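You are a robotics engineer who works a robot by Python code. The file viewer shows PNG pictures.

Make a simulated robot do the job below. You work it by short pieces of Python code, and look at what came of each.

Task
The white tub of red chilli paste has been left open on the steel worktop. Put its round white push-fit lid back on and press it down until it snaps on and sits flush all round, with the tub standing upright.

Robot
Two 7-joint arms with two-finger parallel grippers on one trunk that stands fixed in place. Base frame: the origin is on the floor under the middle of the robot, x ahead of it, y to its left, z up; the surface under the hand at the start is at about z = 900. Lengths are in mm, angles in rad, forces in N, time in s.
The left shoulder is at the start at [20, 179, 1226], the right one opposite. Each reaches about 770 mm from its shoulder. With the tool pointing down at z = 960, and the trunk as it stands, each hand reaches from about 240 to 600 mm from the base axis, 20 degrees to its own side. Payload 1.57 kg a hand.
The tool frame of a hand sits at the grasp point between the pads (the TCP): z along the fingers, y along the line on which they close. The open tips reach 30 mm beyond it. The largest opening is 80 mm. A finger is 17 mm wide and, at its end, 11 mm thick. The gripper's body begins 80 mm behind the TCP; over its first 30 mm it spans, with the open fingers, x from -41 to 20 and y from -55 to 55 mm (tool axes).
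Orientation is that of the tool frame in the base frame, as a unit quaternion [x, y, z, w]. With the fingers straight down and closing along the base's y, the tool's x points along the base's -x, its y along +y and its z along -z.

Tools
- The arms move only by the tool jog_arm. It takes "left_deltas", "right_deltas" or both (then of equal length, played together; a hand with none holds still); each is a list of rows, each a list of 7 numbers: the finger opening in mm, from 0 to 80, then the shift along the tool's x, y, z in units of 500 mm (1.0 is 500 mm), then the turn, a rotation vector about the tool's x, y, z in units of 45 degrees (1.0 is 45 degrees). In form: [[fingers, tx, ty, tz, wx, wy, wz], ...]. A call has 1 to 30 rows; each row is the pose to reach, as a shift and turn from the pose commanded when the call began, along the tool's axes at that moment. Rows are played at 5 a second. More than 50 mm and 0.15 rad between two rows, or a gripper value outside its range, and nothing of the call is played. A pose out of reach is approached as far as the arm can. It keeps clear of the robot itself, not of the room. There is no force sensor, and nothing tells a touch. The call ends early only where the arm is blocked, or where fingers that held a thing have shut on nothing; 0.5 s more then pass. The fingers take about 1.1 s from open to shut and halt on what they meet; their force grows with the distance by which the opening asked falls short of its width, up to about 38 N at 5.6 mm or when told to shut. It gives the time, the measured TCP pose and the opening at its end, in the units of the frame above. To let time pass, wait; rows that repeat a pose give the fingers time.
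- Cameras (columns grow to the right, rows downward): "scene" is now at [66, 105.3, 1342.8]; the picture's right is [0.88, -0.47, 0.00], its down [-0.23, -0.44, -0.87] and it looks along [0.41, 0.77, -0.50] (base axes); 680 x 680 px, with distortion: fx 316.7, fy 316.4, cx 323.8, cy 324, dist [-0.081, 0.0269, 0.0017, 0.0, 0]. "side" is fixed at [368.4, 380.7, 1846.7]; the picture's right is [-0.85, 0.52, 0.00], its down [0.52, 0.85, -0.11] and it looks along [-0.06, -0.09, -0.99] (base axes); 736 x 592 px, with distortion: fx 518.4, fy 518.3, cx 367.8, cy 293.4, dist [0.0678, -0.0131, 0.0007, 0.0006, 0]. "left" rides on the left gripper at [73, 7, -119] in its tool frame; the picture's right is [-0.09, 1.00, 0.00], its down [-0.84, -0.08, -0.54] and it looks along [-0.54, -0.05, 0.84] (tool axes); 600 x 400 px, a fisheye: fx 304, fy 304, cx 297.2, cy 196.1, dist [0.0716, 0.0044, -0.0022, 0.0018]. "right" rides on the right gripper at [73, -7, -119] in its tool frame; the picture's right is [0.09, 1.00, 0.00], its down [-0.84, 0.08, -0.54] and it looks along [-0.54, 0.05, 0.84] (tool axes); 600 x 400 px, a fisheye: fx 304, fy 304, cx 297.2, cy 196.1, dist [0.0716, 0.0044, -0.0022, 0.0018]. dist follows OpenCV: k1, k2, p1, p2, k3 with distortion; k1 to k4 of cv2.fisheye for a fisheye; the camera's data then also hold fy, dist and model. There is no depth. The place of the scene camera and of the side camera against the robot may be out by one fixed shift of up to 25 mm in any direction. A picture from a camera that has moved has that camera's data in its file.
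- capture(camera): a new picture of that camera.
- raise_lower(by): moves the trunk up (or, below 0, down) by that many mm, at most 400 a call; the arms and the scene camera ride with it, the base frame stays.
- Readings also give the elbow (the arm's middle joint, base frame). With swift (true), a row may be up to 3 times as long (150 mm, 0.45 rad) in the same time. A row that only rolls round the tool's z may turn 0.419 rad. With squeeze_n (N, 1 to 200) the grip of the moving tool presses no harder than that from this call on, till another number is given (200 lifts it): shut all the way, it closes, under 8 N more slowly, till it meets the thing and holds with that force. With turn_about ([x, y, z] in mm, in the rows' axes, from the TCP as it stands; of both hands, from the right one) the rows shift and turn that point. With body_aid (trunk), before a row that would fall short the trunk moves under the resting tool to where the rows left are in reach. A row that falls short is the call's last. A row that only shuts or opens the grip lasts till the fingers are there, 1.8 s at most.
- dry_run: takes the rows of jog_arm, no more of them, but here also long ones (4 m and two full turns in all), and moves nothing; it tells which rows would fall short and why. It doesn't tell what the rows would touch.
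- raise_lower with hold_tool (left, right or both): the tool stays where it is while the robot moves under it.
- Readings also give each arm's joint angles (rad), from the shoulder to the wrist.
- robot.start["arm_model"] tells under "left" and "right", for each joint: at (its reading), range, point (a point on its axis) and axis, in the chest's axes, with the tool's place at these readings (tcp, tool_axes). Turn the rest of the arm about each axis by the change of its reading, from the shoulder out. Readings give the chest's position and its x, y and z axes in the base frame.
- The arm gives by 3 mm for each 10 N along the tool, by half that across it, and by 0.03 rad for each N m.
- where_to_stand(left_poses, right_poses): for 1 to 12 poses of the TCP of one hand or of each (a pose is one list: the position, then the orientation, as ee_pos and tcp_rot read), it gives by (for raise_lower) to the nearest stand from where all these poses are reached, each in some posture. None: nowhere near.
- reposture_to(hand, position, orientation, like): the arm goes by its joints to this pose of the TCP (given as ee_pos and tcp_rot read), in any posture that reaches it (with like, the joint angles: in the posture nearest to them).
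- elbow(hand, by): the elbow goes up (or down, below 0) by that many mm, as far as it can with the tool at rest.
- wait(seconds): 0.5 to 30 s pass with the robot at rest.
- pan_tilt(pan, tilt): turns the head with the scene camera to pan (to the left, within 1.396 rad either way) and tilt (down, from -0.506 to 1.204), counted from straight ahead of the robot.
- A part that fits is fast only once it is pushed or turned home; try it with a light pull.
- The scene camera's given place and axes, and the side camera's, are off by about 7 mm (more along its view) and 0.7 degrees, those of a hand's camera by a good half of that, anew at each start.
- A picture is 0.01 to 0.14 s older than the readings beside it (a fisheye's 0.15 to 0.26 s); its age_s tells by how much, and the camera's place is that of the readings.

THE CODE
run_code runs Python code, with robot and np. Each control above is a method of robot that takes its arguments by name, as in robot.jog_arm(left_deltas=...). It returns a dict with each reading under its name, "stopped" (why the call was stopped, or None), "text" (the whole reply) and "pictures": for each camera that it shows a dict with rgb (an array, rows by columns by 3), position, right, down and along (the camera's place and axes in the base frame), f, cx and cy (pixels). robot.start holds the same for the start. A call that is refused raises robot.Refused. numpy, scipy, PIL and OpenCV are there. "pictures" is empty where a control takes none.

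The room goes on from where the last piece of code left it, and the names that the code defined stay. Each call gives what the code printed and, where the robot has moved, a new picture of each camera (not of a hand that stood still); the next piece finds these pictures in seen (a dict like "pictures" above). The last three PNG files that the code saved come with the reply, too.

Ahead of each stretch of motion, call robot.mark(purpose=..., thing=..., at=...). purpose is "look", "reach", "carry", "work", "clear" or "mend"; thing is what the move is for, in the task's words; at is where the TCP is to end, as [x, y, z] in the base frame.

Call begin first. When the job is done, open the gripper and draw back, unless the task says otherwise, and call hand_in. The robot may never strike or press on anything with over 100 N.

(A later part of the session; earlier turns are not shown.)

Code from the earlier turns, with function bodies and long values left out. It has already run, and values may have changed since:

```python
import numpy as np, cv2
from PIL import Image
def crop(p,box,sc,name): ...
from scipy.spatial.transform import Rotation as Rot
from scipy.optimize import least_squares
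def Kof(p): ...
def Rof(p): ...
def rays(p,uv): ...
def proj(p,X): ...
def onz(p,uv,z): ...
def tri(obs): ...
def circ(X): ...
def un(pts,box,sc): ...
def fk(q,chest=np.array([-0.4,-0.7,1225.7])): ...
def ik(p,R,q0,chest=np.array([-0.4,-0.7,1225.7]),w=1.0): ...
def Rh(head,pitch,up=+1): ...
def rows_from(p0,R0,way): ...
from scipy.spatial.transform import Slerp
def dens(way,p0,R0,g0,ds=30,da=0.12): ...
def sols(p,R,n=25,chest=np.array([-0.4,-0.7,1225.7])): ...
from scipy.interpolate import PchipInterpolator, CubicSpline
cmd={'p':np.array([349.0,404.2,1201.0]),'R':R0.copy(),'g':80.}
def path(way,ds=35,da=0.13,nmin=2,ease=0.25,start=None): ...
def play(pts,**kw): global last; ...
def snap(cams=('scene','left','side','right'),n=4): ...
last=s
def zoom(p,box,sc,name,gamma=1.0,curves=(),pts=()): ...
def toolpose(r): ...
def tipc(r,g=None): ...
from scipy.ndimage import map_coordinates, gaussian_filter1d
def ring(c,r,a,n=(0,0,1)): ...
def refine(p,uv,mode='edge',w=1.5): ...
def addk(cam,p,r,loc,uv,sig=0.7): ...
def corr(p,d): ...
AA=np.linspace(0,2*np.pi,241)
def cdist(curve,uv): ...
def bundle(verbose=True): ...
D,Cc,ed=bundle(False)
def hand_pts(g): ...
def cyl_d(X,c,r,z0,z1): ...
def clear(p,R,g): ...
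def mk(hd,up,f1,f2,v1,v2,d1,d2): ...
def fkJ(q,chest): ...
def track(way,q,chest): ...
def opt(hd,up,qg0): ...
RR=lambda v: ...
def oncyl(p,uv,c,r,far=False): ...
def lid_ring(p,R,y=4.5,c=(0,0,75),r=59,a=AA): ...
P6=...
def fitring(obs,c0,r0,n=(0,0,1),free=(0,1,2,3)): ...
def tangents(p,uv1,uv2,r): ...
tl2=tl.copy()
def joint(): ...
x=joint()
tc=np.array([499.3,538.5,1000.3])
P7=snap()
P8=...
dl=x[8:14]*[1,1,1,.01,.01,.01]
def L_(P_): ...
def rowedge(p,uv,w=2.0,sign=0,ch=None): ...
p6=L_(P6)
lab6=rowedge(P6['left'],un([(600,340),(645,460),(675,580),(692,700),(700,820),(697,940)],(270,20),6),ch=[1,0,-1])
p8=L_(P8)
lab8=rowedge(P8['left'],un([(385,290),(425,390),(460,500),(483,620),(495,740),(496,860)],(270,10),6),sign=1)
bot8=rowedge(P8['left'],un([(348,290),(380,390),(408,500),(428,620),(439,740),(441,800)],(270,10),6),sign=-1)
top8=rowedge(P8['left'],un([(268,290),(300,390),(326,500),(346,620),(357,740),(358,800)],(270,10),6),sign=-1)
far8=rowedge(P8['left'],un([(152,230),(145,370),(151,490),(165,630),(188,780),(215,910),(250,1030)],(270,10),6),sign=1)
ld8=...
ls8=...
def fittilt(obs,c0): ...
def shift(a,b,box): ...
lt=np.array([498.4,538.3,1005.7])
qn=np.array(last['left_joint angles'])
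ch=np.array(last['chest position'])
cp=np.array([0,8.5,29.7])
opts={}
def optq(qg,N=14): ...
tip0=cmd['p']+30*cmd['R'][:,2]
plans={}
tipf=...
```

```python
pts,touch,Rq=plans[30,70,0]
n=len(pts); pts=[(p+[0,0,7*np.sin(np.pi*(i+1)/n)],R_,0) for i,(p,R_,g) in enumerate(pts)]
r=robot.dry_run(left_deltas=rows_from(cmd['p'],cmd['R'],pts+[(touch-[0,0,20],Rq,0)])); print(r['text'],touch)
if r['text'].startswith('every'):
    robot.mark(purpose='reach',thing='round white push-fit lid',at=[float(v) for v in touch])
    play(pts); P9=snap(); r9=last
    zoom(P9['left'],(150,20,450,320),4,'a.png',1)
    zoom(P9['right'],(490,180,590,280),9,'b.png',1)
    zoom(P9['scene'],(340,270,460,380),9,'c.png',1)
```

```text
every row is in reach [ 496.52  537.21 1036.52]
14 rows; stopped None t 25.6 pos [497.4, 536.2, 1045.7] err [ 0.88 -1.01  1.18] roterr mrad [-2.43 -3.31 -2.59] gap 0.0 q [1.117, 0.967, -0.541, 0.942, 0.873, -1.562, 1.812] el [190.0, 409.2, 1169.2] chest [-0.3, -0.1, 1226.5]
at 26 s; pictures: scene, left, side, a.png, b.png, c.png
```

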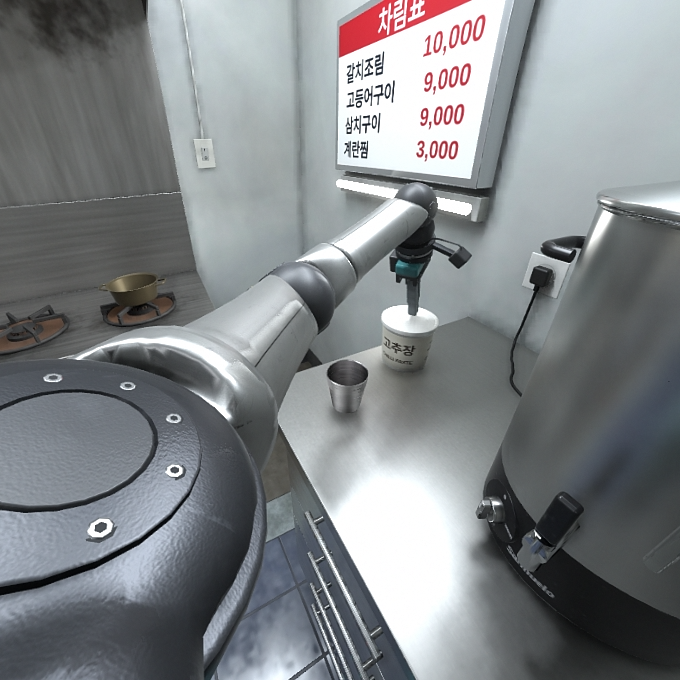

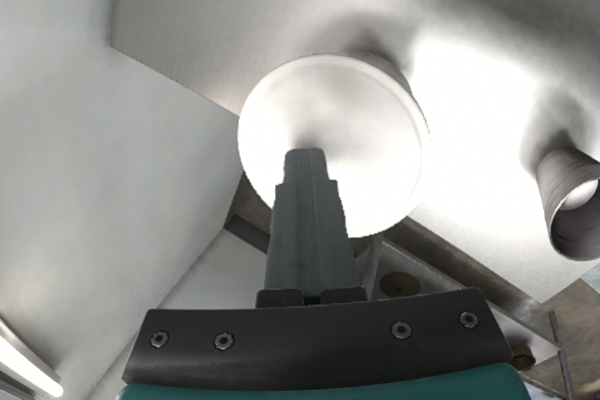

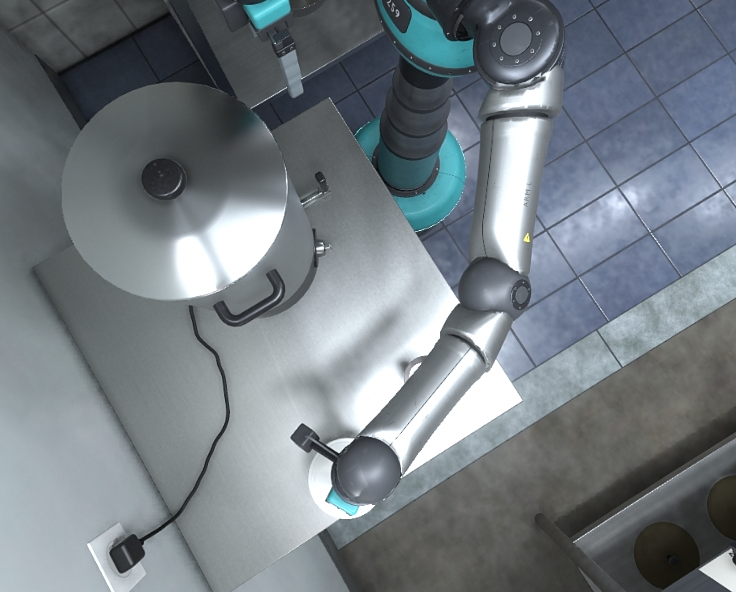

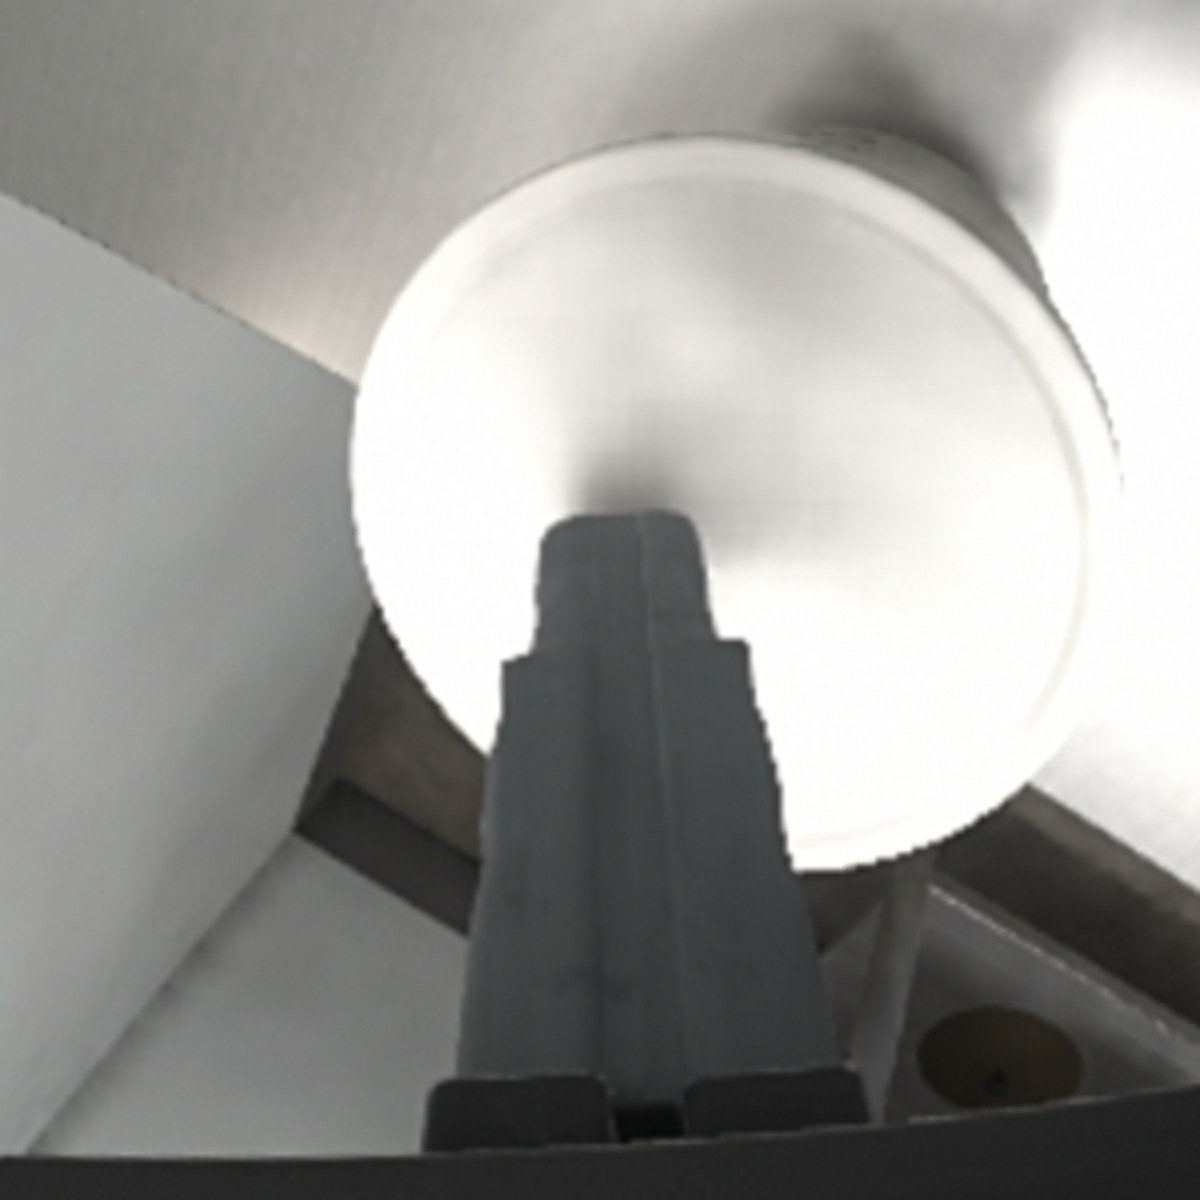

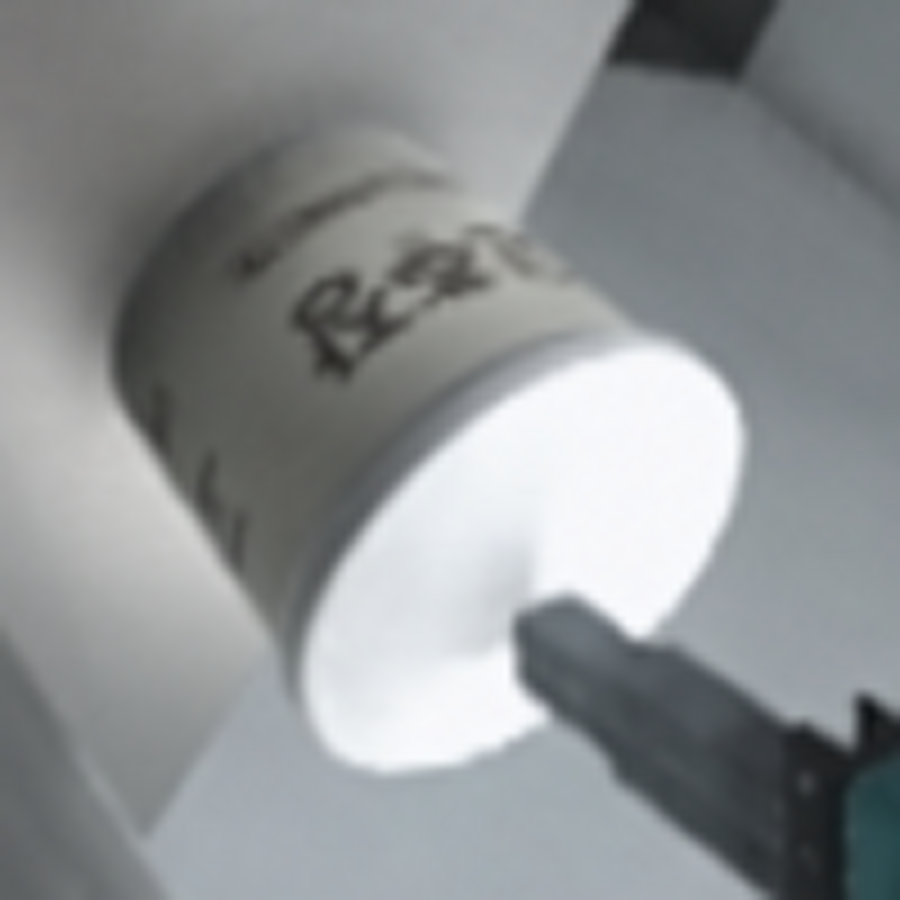

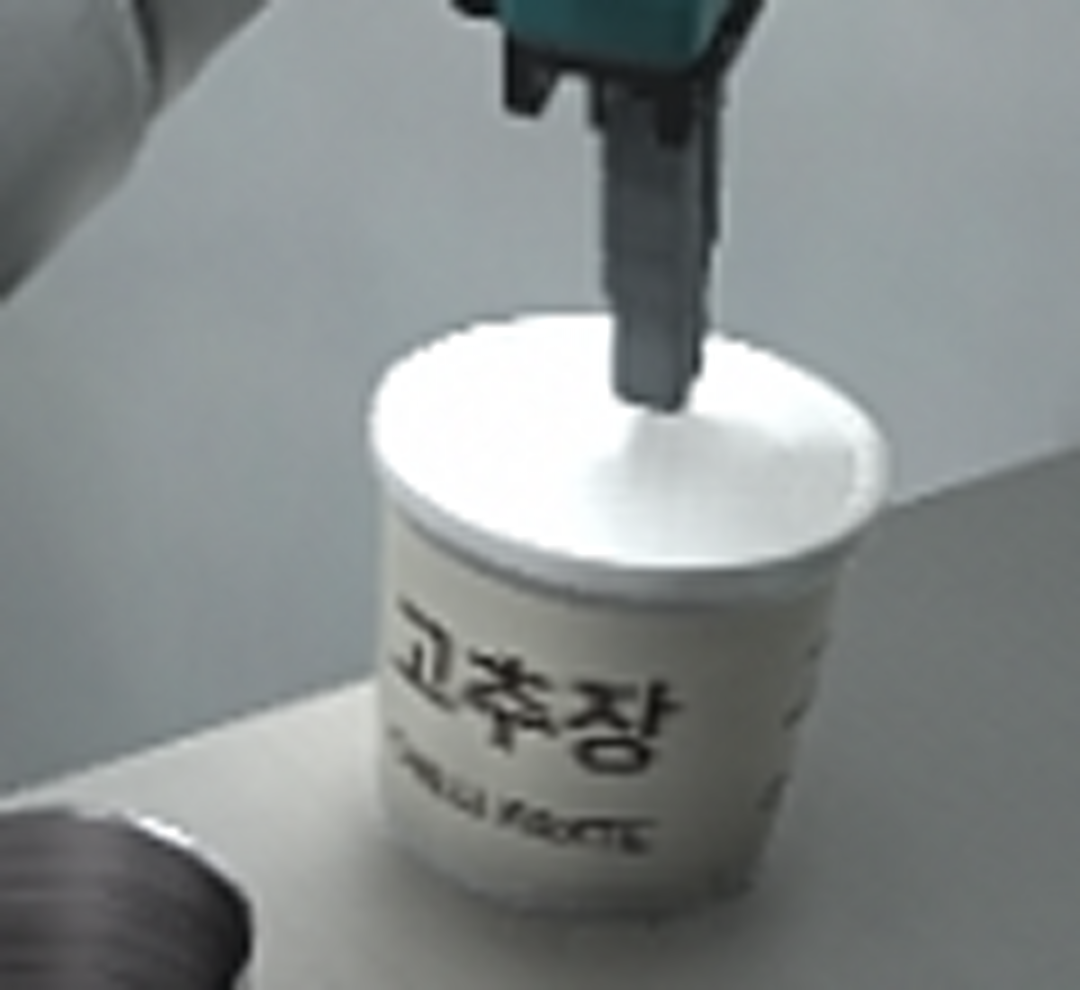

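```python
hq=Rh(30,0,-1)[:,2]
touch2=touch+[-0.5,0.7,0]
def pressat(d,base=None): 
    return (touch2 if base is None else base)+[0,0,-d]+hq*0.14*max(d-3,0)
def lidmeas(P_,ref=None):
    ref=ref or P9; out=[]
    for cam,box in (('scene',(382,340,424,368)),('right',(508,200,548,222))):
        p=corr(ref[cam],D[cam]); sh=shift(ref[cam],P_[cam],box)
        a=np.radians(np.arange(0,360,10)); uv=proj(p,ring(lt,59.2,a))
        e0=refine(ref[cam],uv,w=1.6); e1=refine(P_[cam],e0+sh,w=2.2)-sh
        dz=proj(p,ring(lt+[0,0,1],59.2,a))-uv; t=proj(p,ring(lt,59.2,a+.01))-uv; nn=np.c_[-t[:,1],t[:,0]]/np.linalg.norm(t,axis=1)[:,None]
        sens=(dz*nn).sum(1); mv=((e1-e0)*nn).sum(1); ok=np.abs(sens)>.25
        print(cam,'tub shift px',sh,{int(round(np.degrees(k))):round(float(v),1) for k,v in zip(a[ok],(mv/sens)[ok])})
robot.mark(purpose='work',thing='round white push-fit lid',at=[float(v) for v in touch2-[0,0,4]])
pts=path([(pressat(14),Rq,0)],ds=4)
play(pts); P10=snap(); r10=last
lidmeas(P10)
zoom(P10['left'],(150,20,450,320),4,'a.png',1)
zoom(P10['right'],(490,180,590,280),9,'b.png',1)
zoom(P10['scene'],(340,270,460,380),9,'c.png',1)
```

```text
8 rows; stopped None t 27.3 pos [496.7, 537.1, 1035.4] err [-0.65 -1.58 12.88] roterr mrad [  3.01 -18.22  -2.33] gap 0.0 q [1.08, 0.969, -0.527, 0.942, 0.876, -1.522, 1.812] el [183.9, 410.9, 1163.9] chest [-1.6, -1.3, 1226.0]
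scene tub shift px [-0.02  0.21] {0: -1.8, 10: -1.3, 20: -1.7, 30: -2.0, 40: 4.0, 50: 2.5, 60: -2.5, 70: -2.0, 80: -1.0, 90: -1.6, 100: -1.4, 110: -0.9, 120: -1.2, 160: -1.2, 170: -1.5, 180: -1.3, 190: -1.2, 200: -1.2, 210: -1.1, 220: -1.4, 230: -1.6, 240: -1.8, 250: -1.2, 260: -1.2, 270: -0.8, 280: -0.9, 290: -0.8, 330: -2.5, 340: -2.3, 350: -1.9}
right tub shift px [-0.33  0.34] {0: -1.7, 10: -1.6, 20: -2.3, 30: -1.7, 40: -1.7, 50: -3.4, 60: -2.6, 70: -5.0, 80: -1.7, 90: -1.2, 100: -1.3, 110: -1.3, 120: -1.1, 130: -0.3, 180: -2.3, 190: -1.4, 200: -1.5, 210: -1.6, 220: -1.4, 230: -1.6, 240: -1.3, 250: -0.9, 260: -1.2, 270: -0.7, 280: -0.8, 290: -1.2, 300: -1.1, 350: -2.7}
at 27 s; pictures: scene, left, side, a.png, b.png, c.png
```

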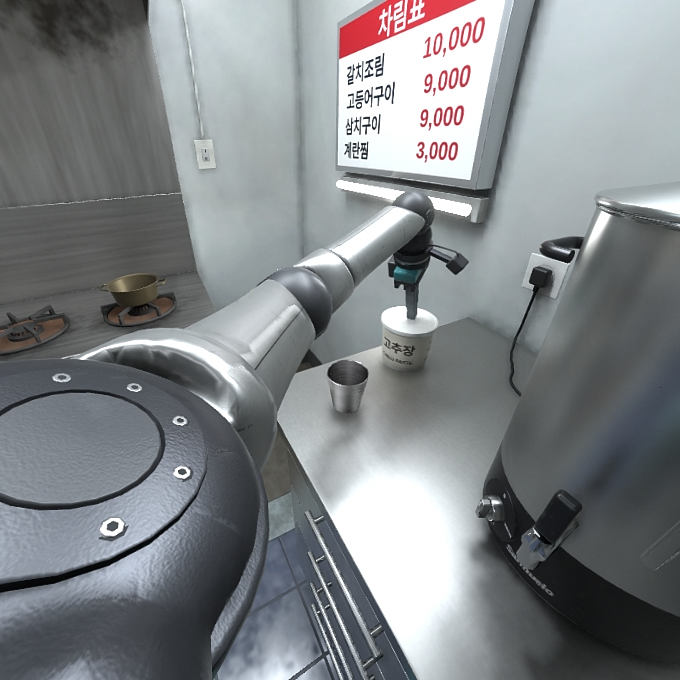

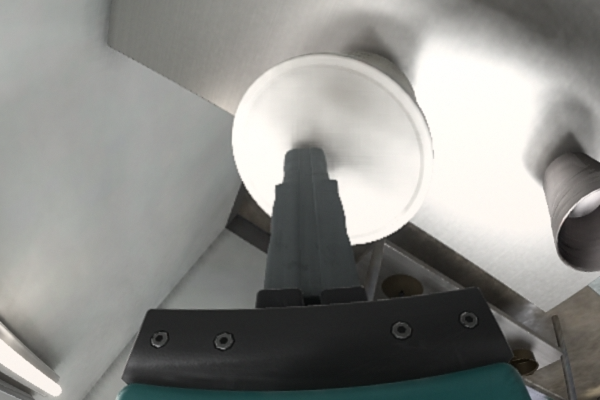

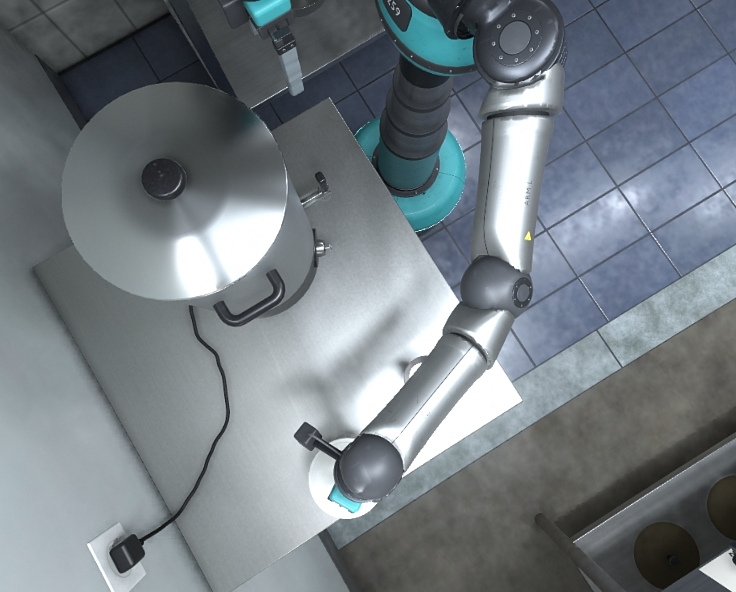

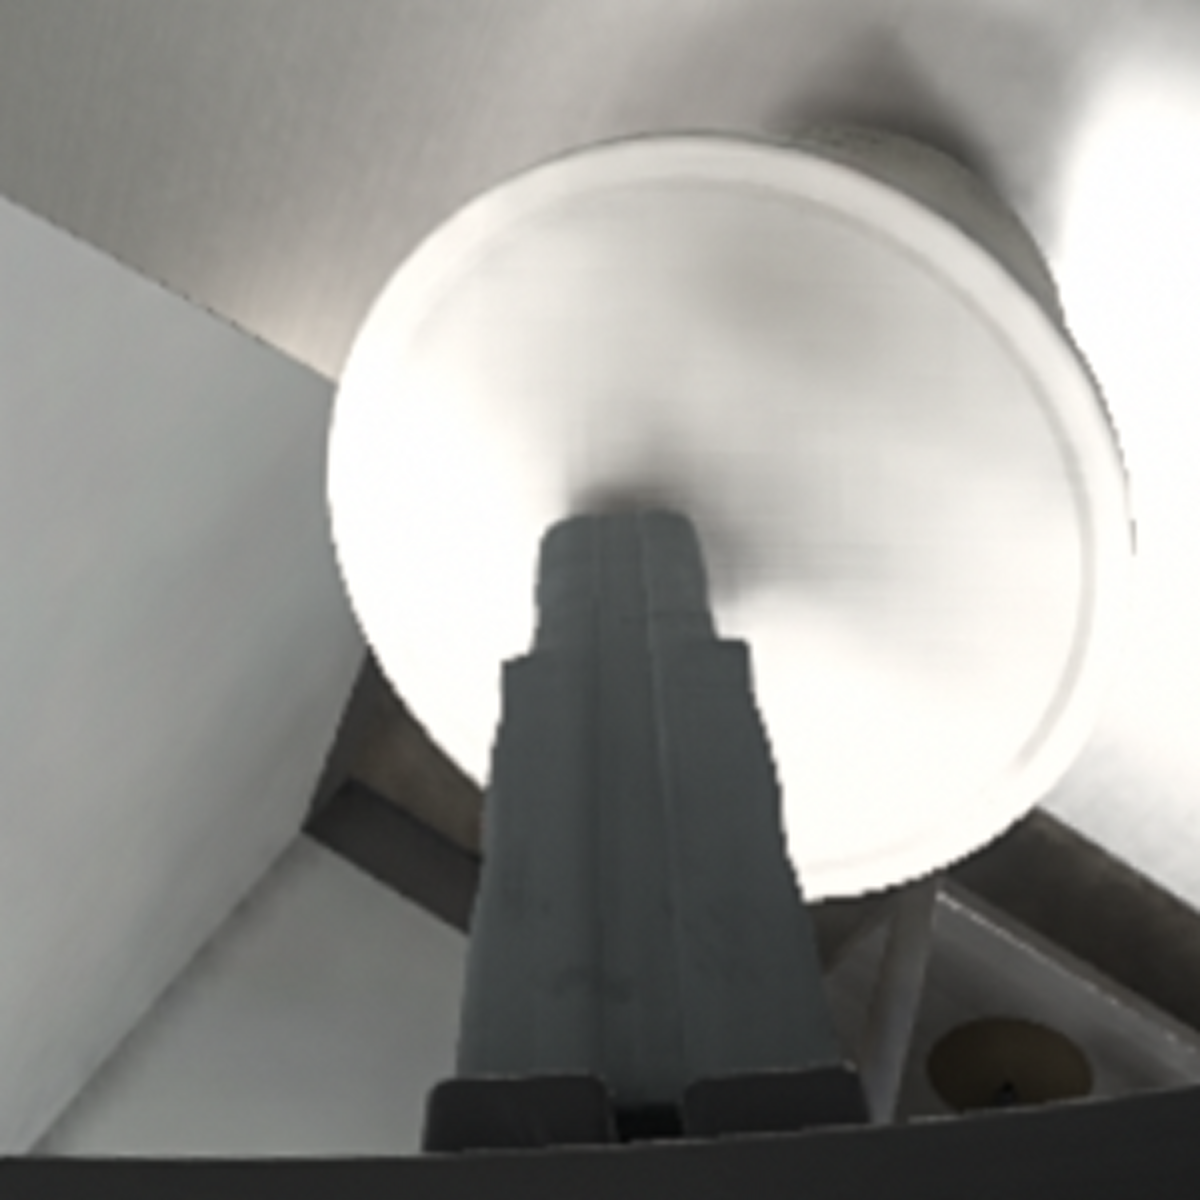

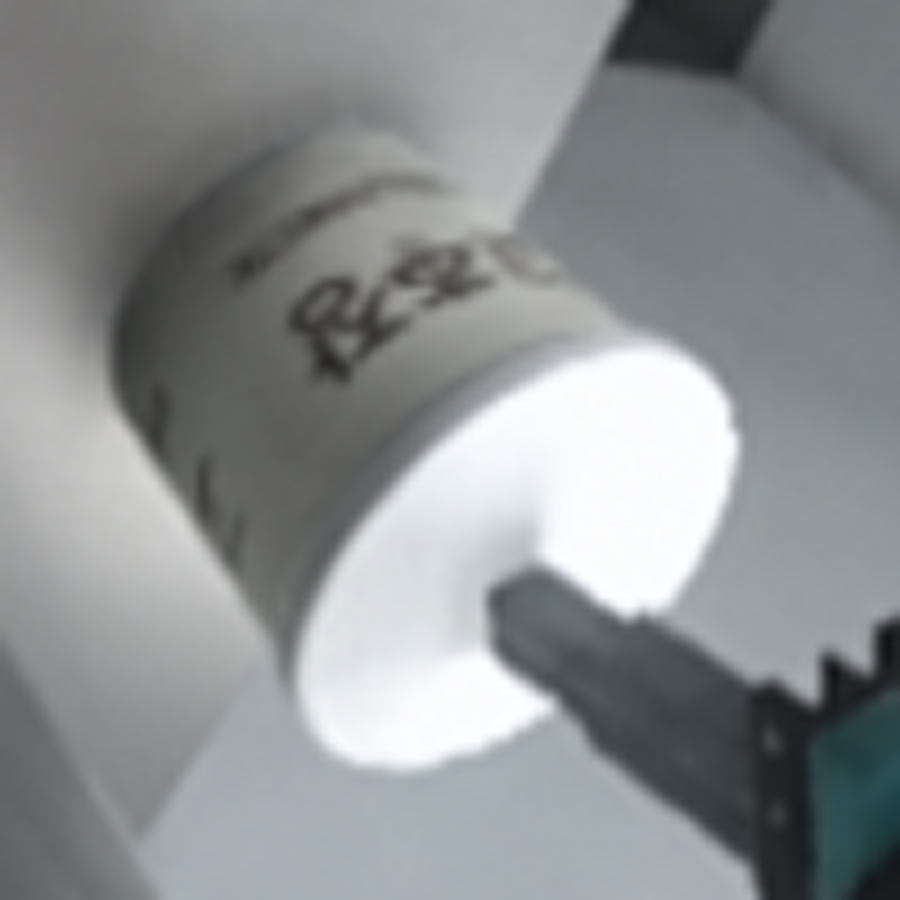

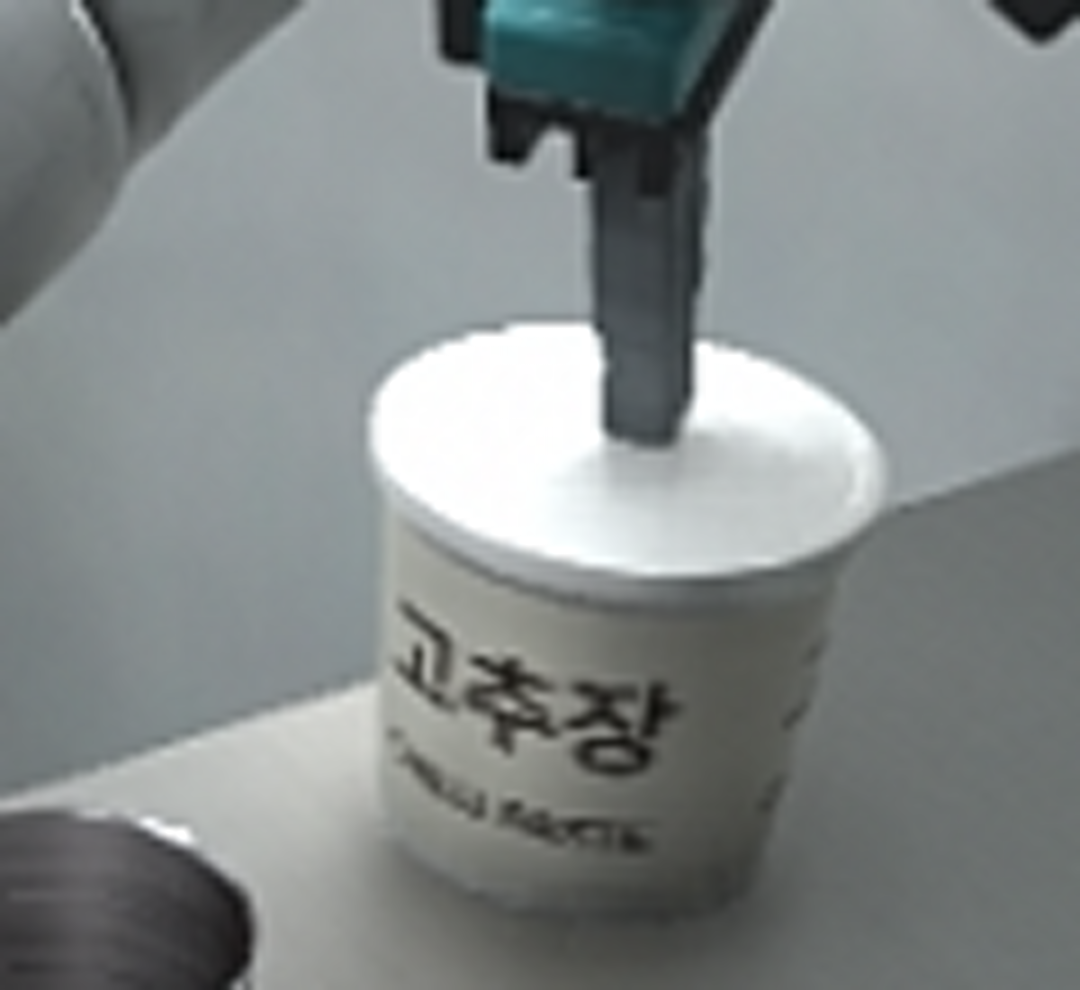

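```python
play([(pressat(16),Rq,0),(pressat(18),Rq,0)]); P11=snap(); r11=last
lidmeas(P11)
def lidfit(P_,ref):
    A=[];b=[]
    for cam,box in (('scene',(382,340,424,368)),('right',(508,200,548,222))):
        p=corr(ref[cam],D[cam]); sh=shift(ref[cam],P_[cam],box)
        a=np.radians(np.arange(0,360,5)); a=a[(a<np.radians(22))|(a>np.radians(82))]; X=ring(lt,59.2,a); uv=proj(p,X)
        e0=refine(ref[cam],uv,w=1.6); e1=refine(P_[cam],e0+sh,w=2.2)-sh
        t=proj(p,ring(lt,59.2,a+.01))-uv; nn=np.c_[-t[:,1],t[:,0]]/np.linalg.norm(t,axis=1)[:,None]
        sz=((proj(p,X+[0,0,1])-uv)*nn).sum(1); o=np.ones(len(a))
        A.append(np.c_[sz,sz*np.cos(a),sz*np.sin(a)]); b.append(((e1-e0)*nn).sum(1))
    A=np.vstack(A);b=np.concatenate(b); r=least_squares(lambda y:A@y-b,np.zeros(3),loss='soft_l1',f_scale=.15); print('dz, edge tilt x,y (mm)',r.x)
lidfit(P10,P9);lidfit(P11,P9);lidfit(P11,P10)
zoom(P11['scene'],(340,270,460,380),9,'c.png',1)
```

```text
2 rows; stopped None t 28.0 pos [496.7, 537.1, 1035.1] err [-1.14 -1.86 16.58] roterr mrad [  2.91 -22.3   -4.47] gap 0.0 q [1.075, 0.97, -0.525, 0.946, 0.878, -1.518, 1.813] el [183.9, 410.9, 1163.9] chest [-1.9, -1.5, 1225.9]
scene tub shift px [0.05 0.2 ] {0: -1.8, 10: -1.8, 20: -1.7, 30: -2.0, 40: -4.0, 50: 3.0, 60: -2.5, 70: -2.0, 80: -1.3, 90: -1.9, 100: -2.0, 110: -0.9, 120: -1.6, 160: -1.2, 170: -1.5, 180: -1.3, 190: -1.2, 200: -1.2, 210: -1.1, 220: -1.4, 230: -1.6, 240: -1.8, 250: -0.9, 260: -1.0, 270: -0.8, 280: -0.9, 290: -0.4, 330: -2.9, 340: -2.6, 350: -2.1}
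right tub shift px [-0.38  0.32] {0: -2.3, 10: -1.9, 20: -2.3, 30: -1.7, 40: -1.5, 50: -3.1, 60: 5.3, 70: -5.0, 80: -1.9, 90: -1.7, 100: -1.3, 110: -1.8, 120: -1.4, 130: -1.4, 180: -2.3, 190: -1.7, 200: -1.5, 210: -1.9, 220: -1.4, 230: -1.3, 240: -1.3, 250: -0.9, 260: -1.2, 270: -0.5, 280: -0.8, 290: -1.2, 300: -0.7, 350: -2.7}
dz, edge tilt x,y (mm) [-1.44 -0.21 -0.13]
dz, edge tilt x,y (mm) [-1.58 -0.23 -0.33]
dz, edge tilt x,y (mm) [-0.28  0.17 -0.16]
at 28 s; pictures: scene, side, c.png
```

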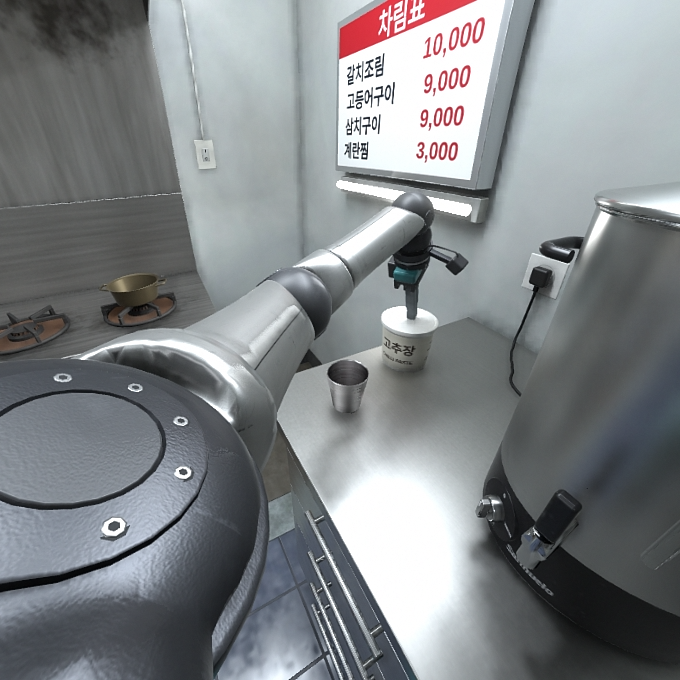

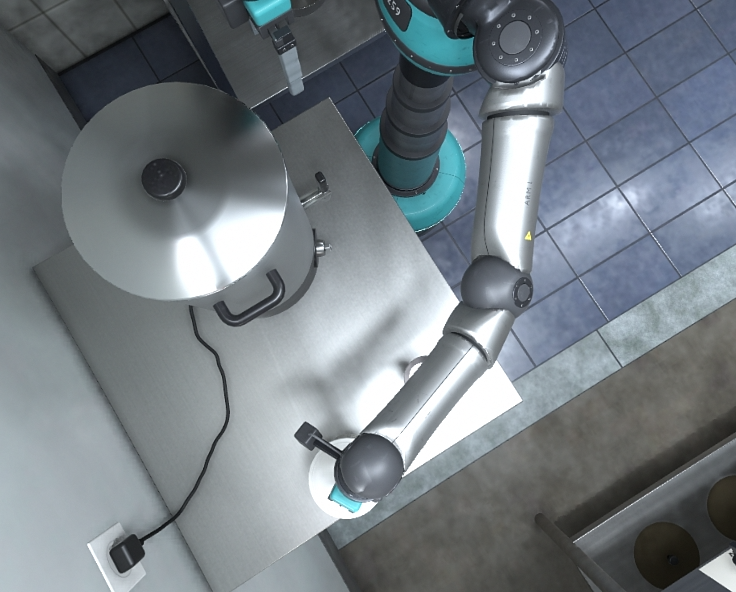

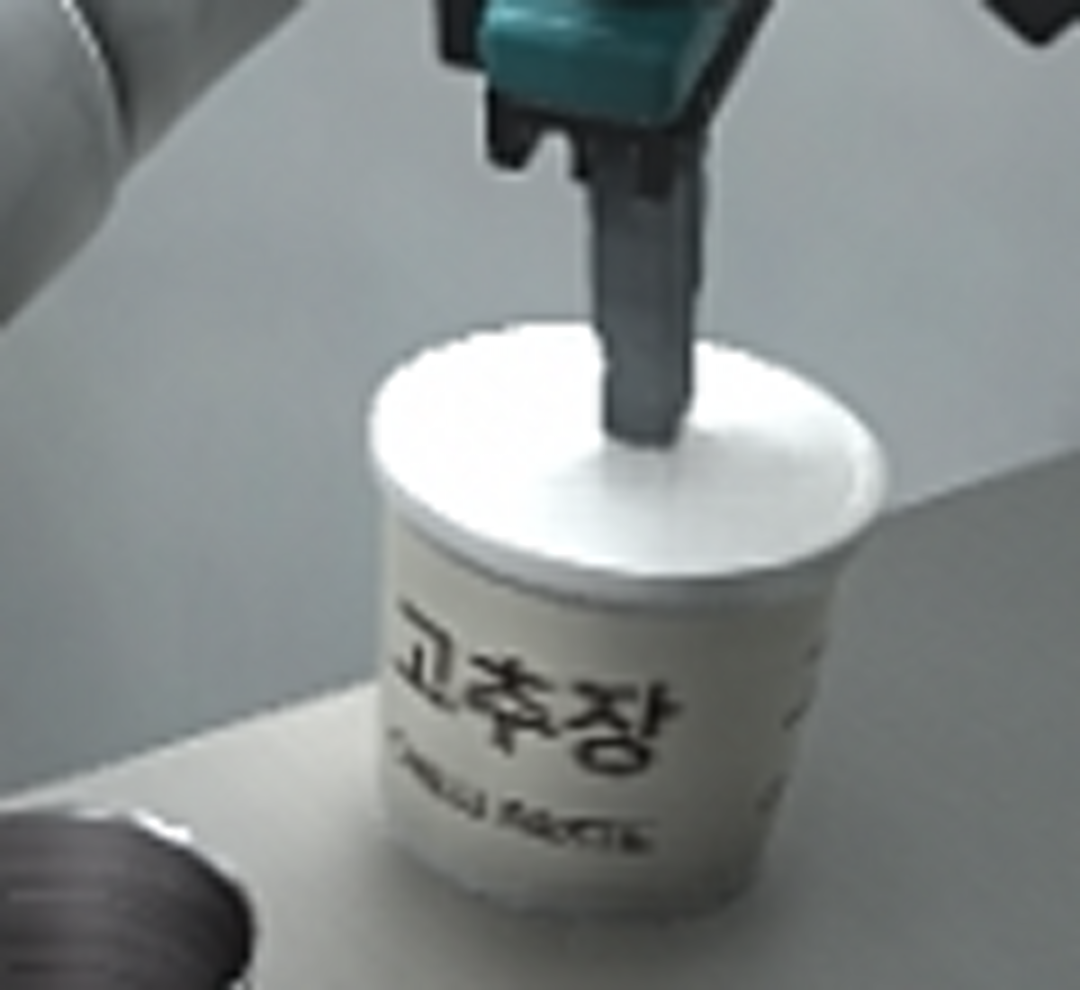

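```python
up_=touch+[0,0,8]
robot.mark(purpose='clear',thing='round white push-fit lid',at=[float(v) for v in up_])
play(path([(pressat(3),Rq,0),(up_,Rq,0)],ds=8)); P12=snap(); r12=last
lidmeas(P12); lidfit(P12,P9); lidfit(P12,P11)
zoom(P12['left'],(150,20,450,320),4,'a.png',1)
zoom(P12['scene'],(340,270,460,380),9,'c.png',1)
```

```text
6 rows; stopped None t 29.6 pos [495.7, 537.0, 1045.1] err [-0.82 -0.21  0.58] roterr mrad [-0.73 -4.29 -2.42] gap 0.0 q [1.112, 0.967, -0.529, 0.946, 0.866, -1.566, 1.81] el [189.0, 410.5, 1168.7] chest [1.5, 1.4, 1226.5]
scene tub shift px [0.   0.03] {0: -1.0, 10: -1.0, 20: -1.2, 30: -1.5, 40: -4.7, 50: -3.2, 60: -2.0, 70: -2.3, 80: -0.5, 90: -1.3, 100: -1.1, 110: -0.9, 120: -1.6, 160: -1.5, 170: -1.8, 180: -1.3, 190: -1.2, 200: -1.2, 210: -1.1, 220: -1.4, 230: -1.1, 240: -1.8, 250: -0.7, 260: -1.0, 270: -0.5, 280: -0.9, 290: -0.8, 330: -2.5, 340: -1.5, 350: -1.1}
right tub shift px [-0.22 -0.09] {0: -1.5, 10: -1.3, 20: -1.3, 30: -1.0, 40: -1.0, 50: 2.6, 60: 4.3, 70: 0.0, 80: -0.5, 90: -0.7, 100: -0.8, 110: -0.8, 120: -0.3, 130: -0.7, 180: -2.0, 190: -0.3, 200: -1.5, 210: -1.6, 220: -1.4, 230: -1.3, 240: -1.1, 250: -0.9, 260: -0.9, 270: -0.5, 280: -0.3, 290: -0.9, 300: -1.1, 350: -1.7}
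dz, edge tilt x,y (mm) [-1.12  0.04 -0.02]
dz, edge tilt x,y (mm) [0.4  0.43 0.36]
at 30 s; pictures: scene, left, side, a.png, c.png
```

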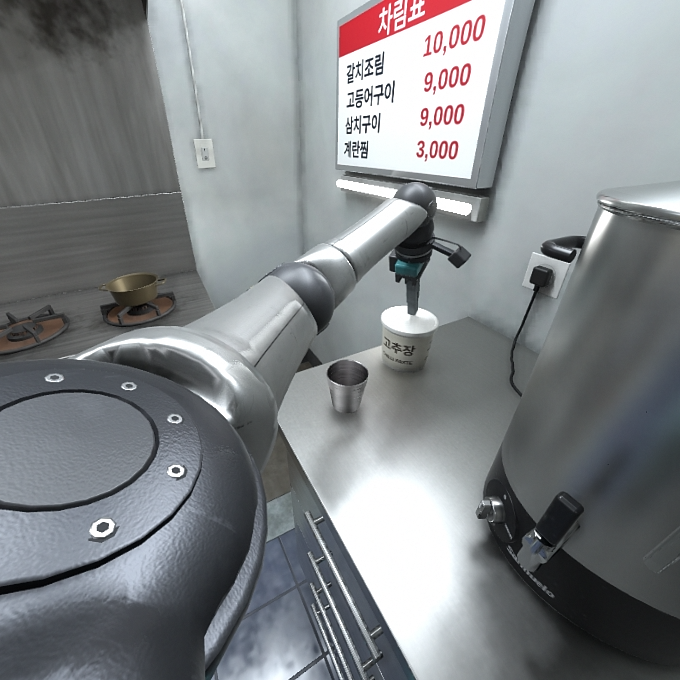

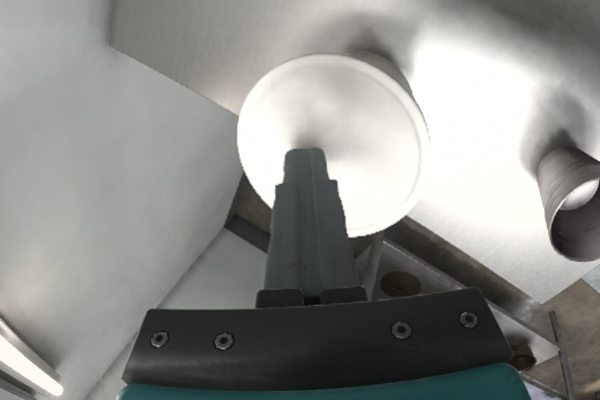

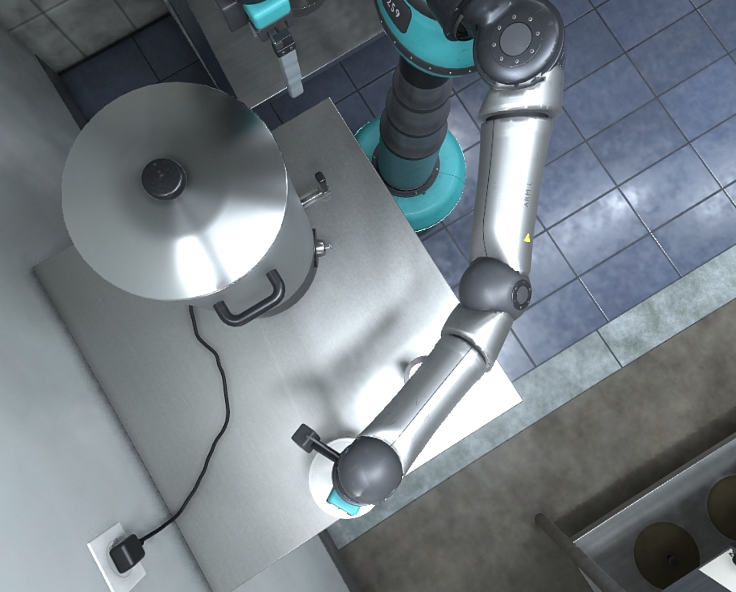

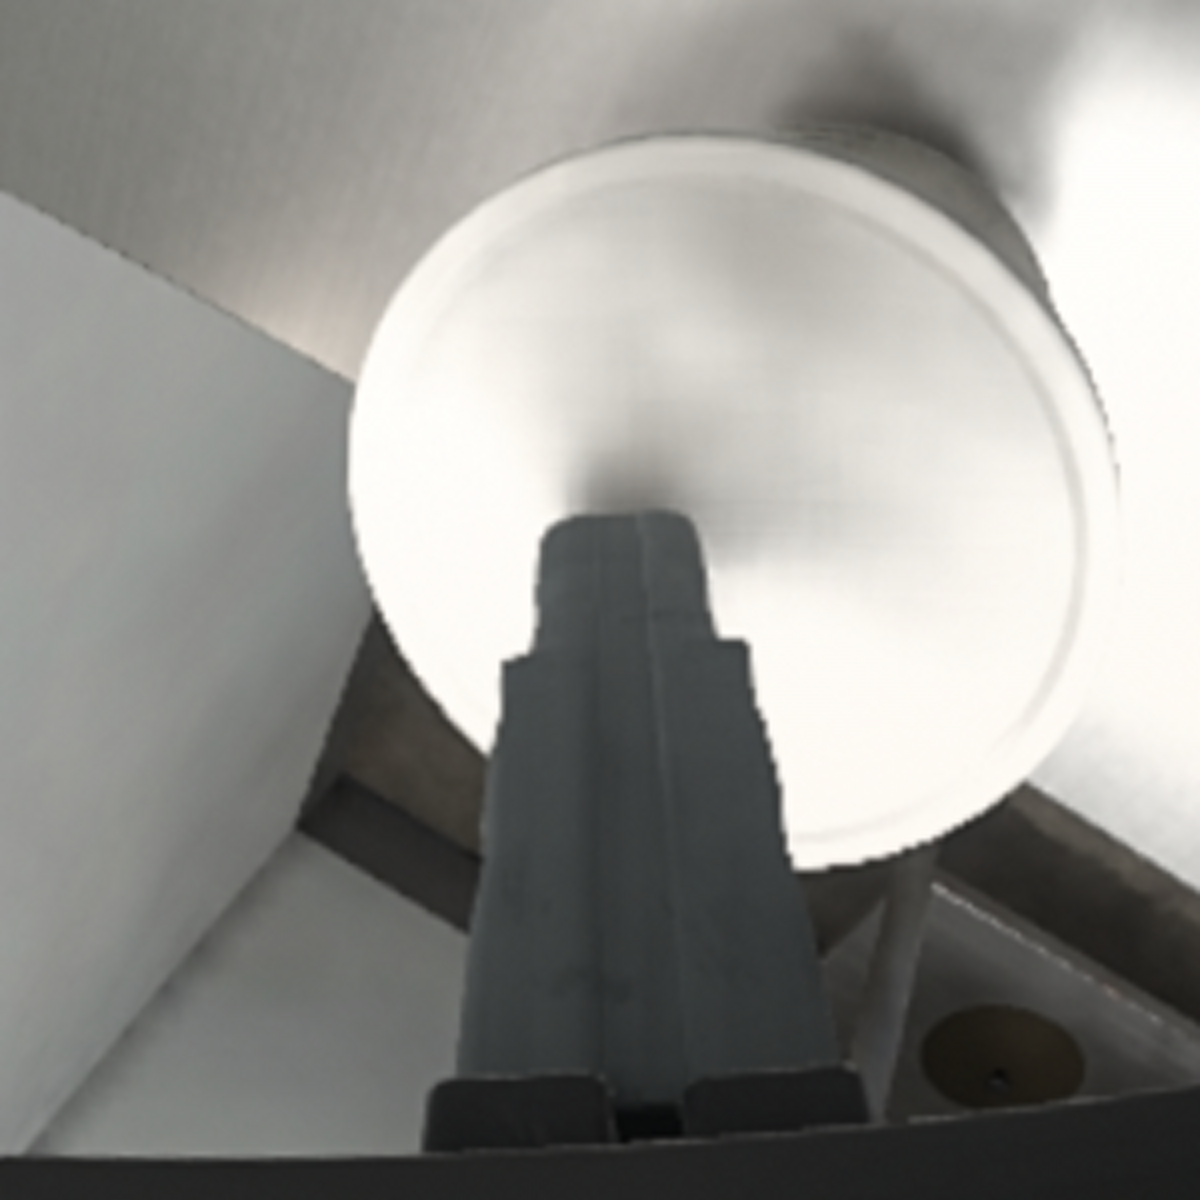

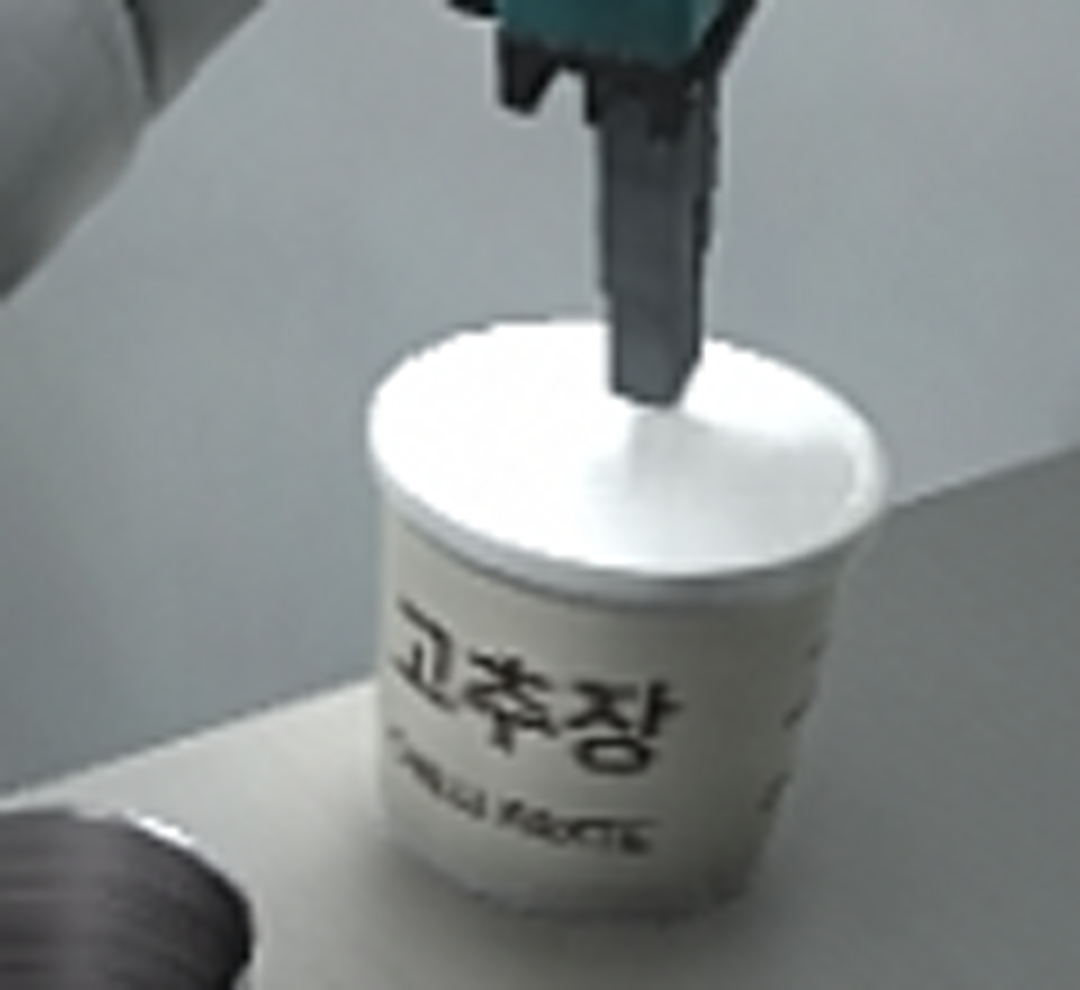

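```python
def edge_moves(ref,new,cam,angs,sh=np.zeros(2)):
    p=corr(ref[cam],D[cam]); a=np.radians(angs); X=ring(lt,59.2,a); uv=proj(p,X)
    e0=refine(ref[cam],uv,w=1.6); e1=refine(new[cam],e0+sh,w=2.0)-sh
    t=proj(p,ring(lt,59.2,a+.01))-uv; nn=np.c_[-t[:,1],t[:,0]]/np.linalg.norm(t,axis=1)[:,None]
    S=np.stack([((proj(p,X+e)-uv)*nn).sum(1) for e in np.eye(3)],1)
    return np.c_[S,S[:,2]*np.cos(a),S[:,2]*np.sin(a)],((e1-e0)*nn).sum(1)
aS=np.arange(-85,95,4.); aC=np.r_[np.arange(85,382,4.)]
for nm,Pn in (('P8',P8),('P10',P10),('P11',P11),('P12',P12)):
    A0,b0=edge_moves(P9,Pn,'side',aS)
    bgs=shift(P9['scene'],Pn['scene'],(322,354,372,416)); bgr=shift(P9['right'],Pn['right'],(520,110,585,170))
    bgs2=shift(P9['scene'],Pn['scene'],(505,250,565,345))
    ts=shift(P9['scene'],Pn['scene'],(382,340,424,368)); tr=shift(P9['right'],Pn['right'],(508,200,548,222))
    A1,b1=edge_moves(P9,Pn,'scene',aC,bgs2)
    r0=least_squares(lambda y:A0[:,:2]@y-b0,np.zeros(2),loss='soft_l1',f_scale=.15).x
    r1_=least_squares(lambda y:np.r_[A0@y-b0,A1@y-b1],np.zeros(5),loss='soft_l1',f_scale=.15).x
    print(nm,'side apparent xy',r0,'| lid xyz,tilt',r1_,'| bg',bgs,bgs2,bgr,'tub',ts,tr)
def pair(a,b,box,sc,name,g=1):
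    zoom(a,box,sc,'t1.jpg',g);zoom(b,box,sc,'t2.jpg',g); Image.fromarray(np.hstack([np.array(Image.open('t1.jpg')),np.array(Image.open('t2.jpg'))])).save(name)
pair(P9['side'],P12['side'],(300,425,395,525),8,'a.png',2)
pair(P9['scene'],P12['scene'],(374,298,446,378),11,'b.png',1)
pair(P9['left'],P12['left'],(300,30,450,170),5,'c.png',2)
```

```text
P8 side apparent xy [-0.08 -0.39] | lid xyz,tilt [-0.34 -0.92  1.63 -0.19  0.3 ] | bg [-0.01  0.47] [-0.32  0.92] [-0.07  0.1 ] tub [-0.1   0.56] [-0.01  0.11]
P10 side apparent xy [-0.41  0.17] | lid xyz,tilt [ 0.01 -0.06 -0.29 -0.29  0.11] | bg [ 0.35 -0.07] [-0.55  0.59] [-0.31  0.58] tub [-0.02  0.21] [-0.33  0.34]
P11 side apparent xy [-0.42  0.2 ] | lid xyz,tilt [ 0.06 -0.09 -0.23 -0.31  0.06] | bg [ 0.4  -0.09] [-0.59  0.62] [-0.38  0.67] tub [0.05 0.2 ] [-0.38  0.32]
P12 side apparent xy [-0.57  0.08] | lid xyz,tilt [-0.25  0.36 -1.32  0.07 -0.06] | bg [ 0.08 -0.02] [0.05 0.01] [-0.23  0.02] tub [0.   0.03] [-0.22 -0.09]
at 30 s; pictures: a.png, b.png, c.png
```

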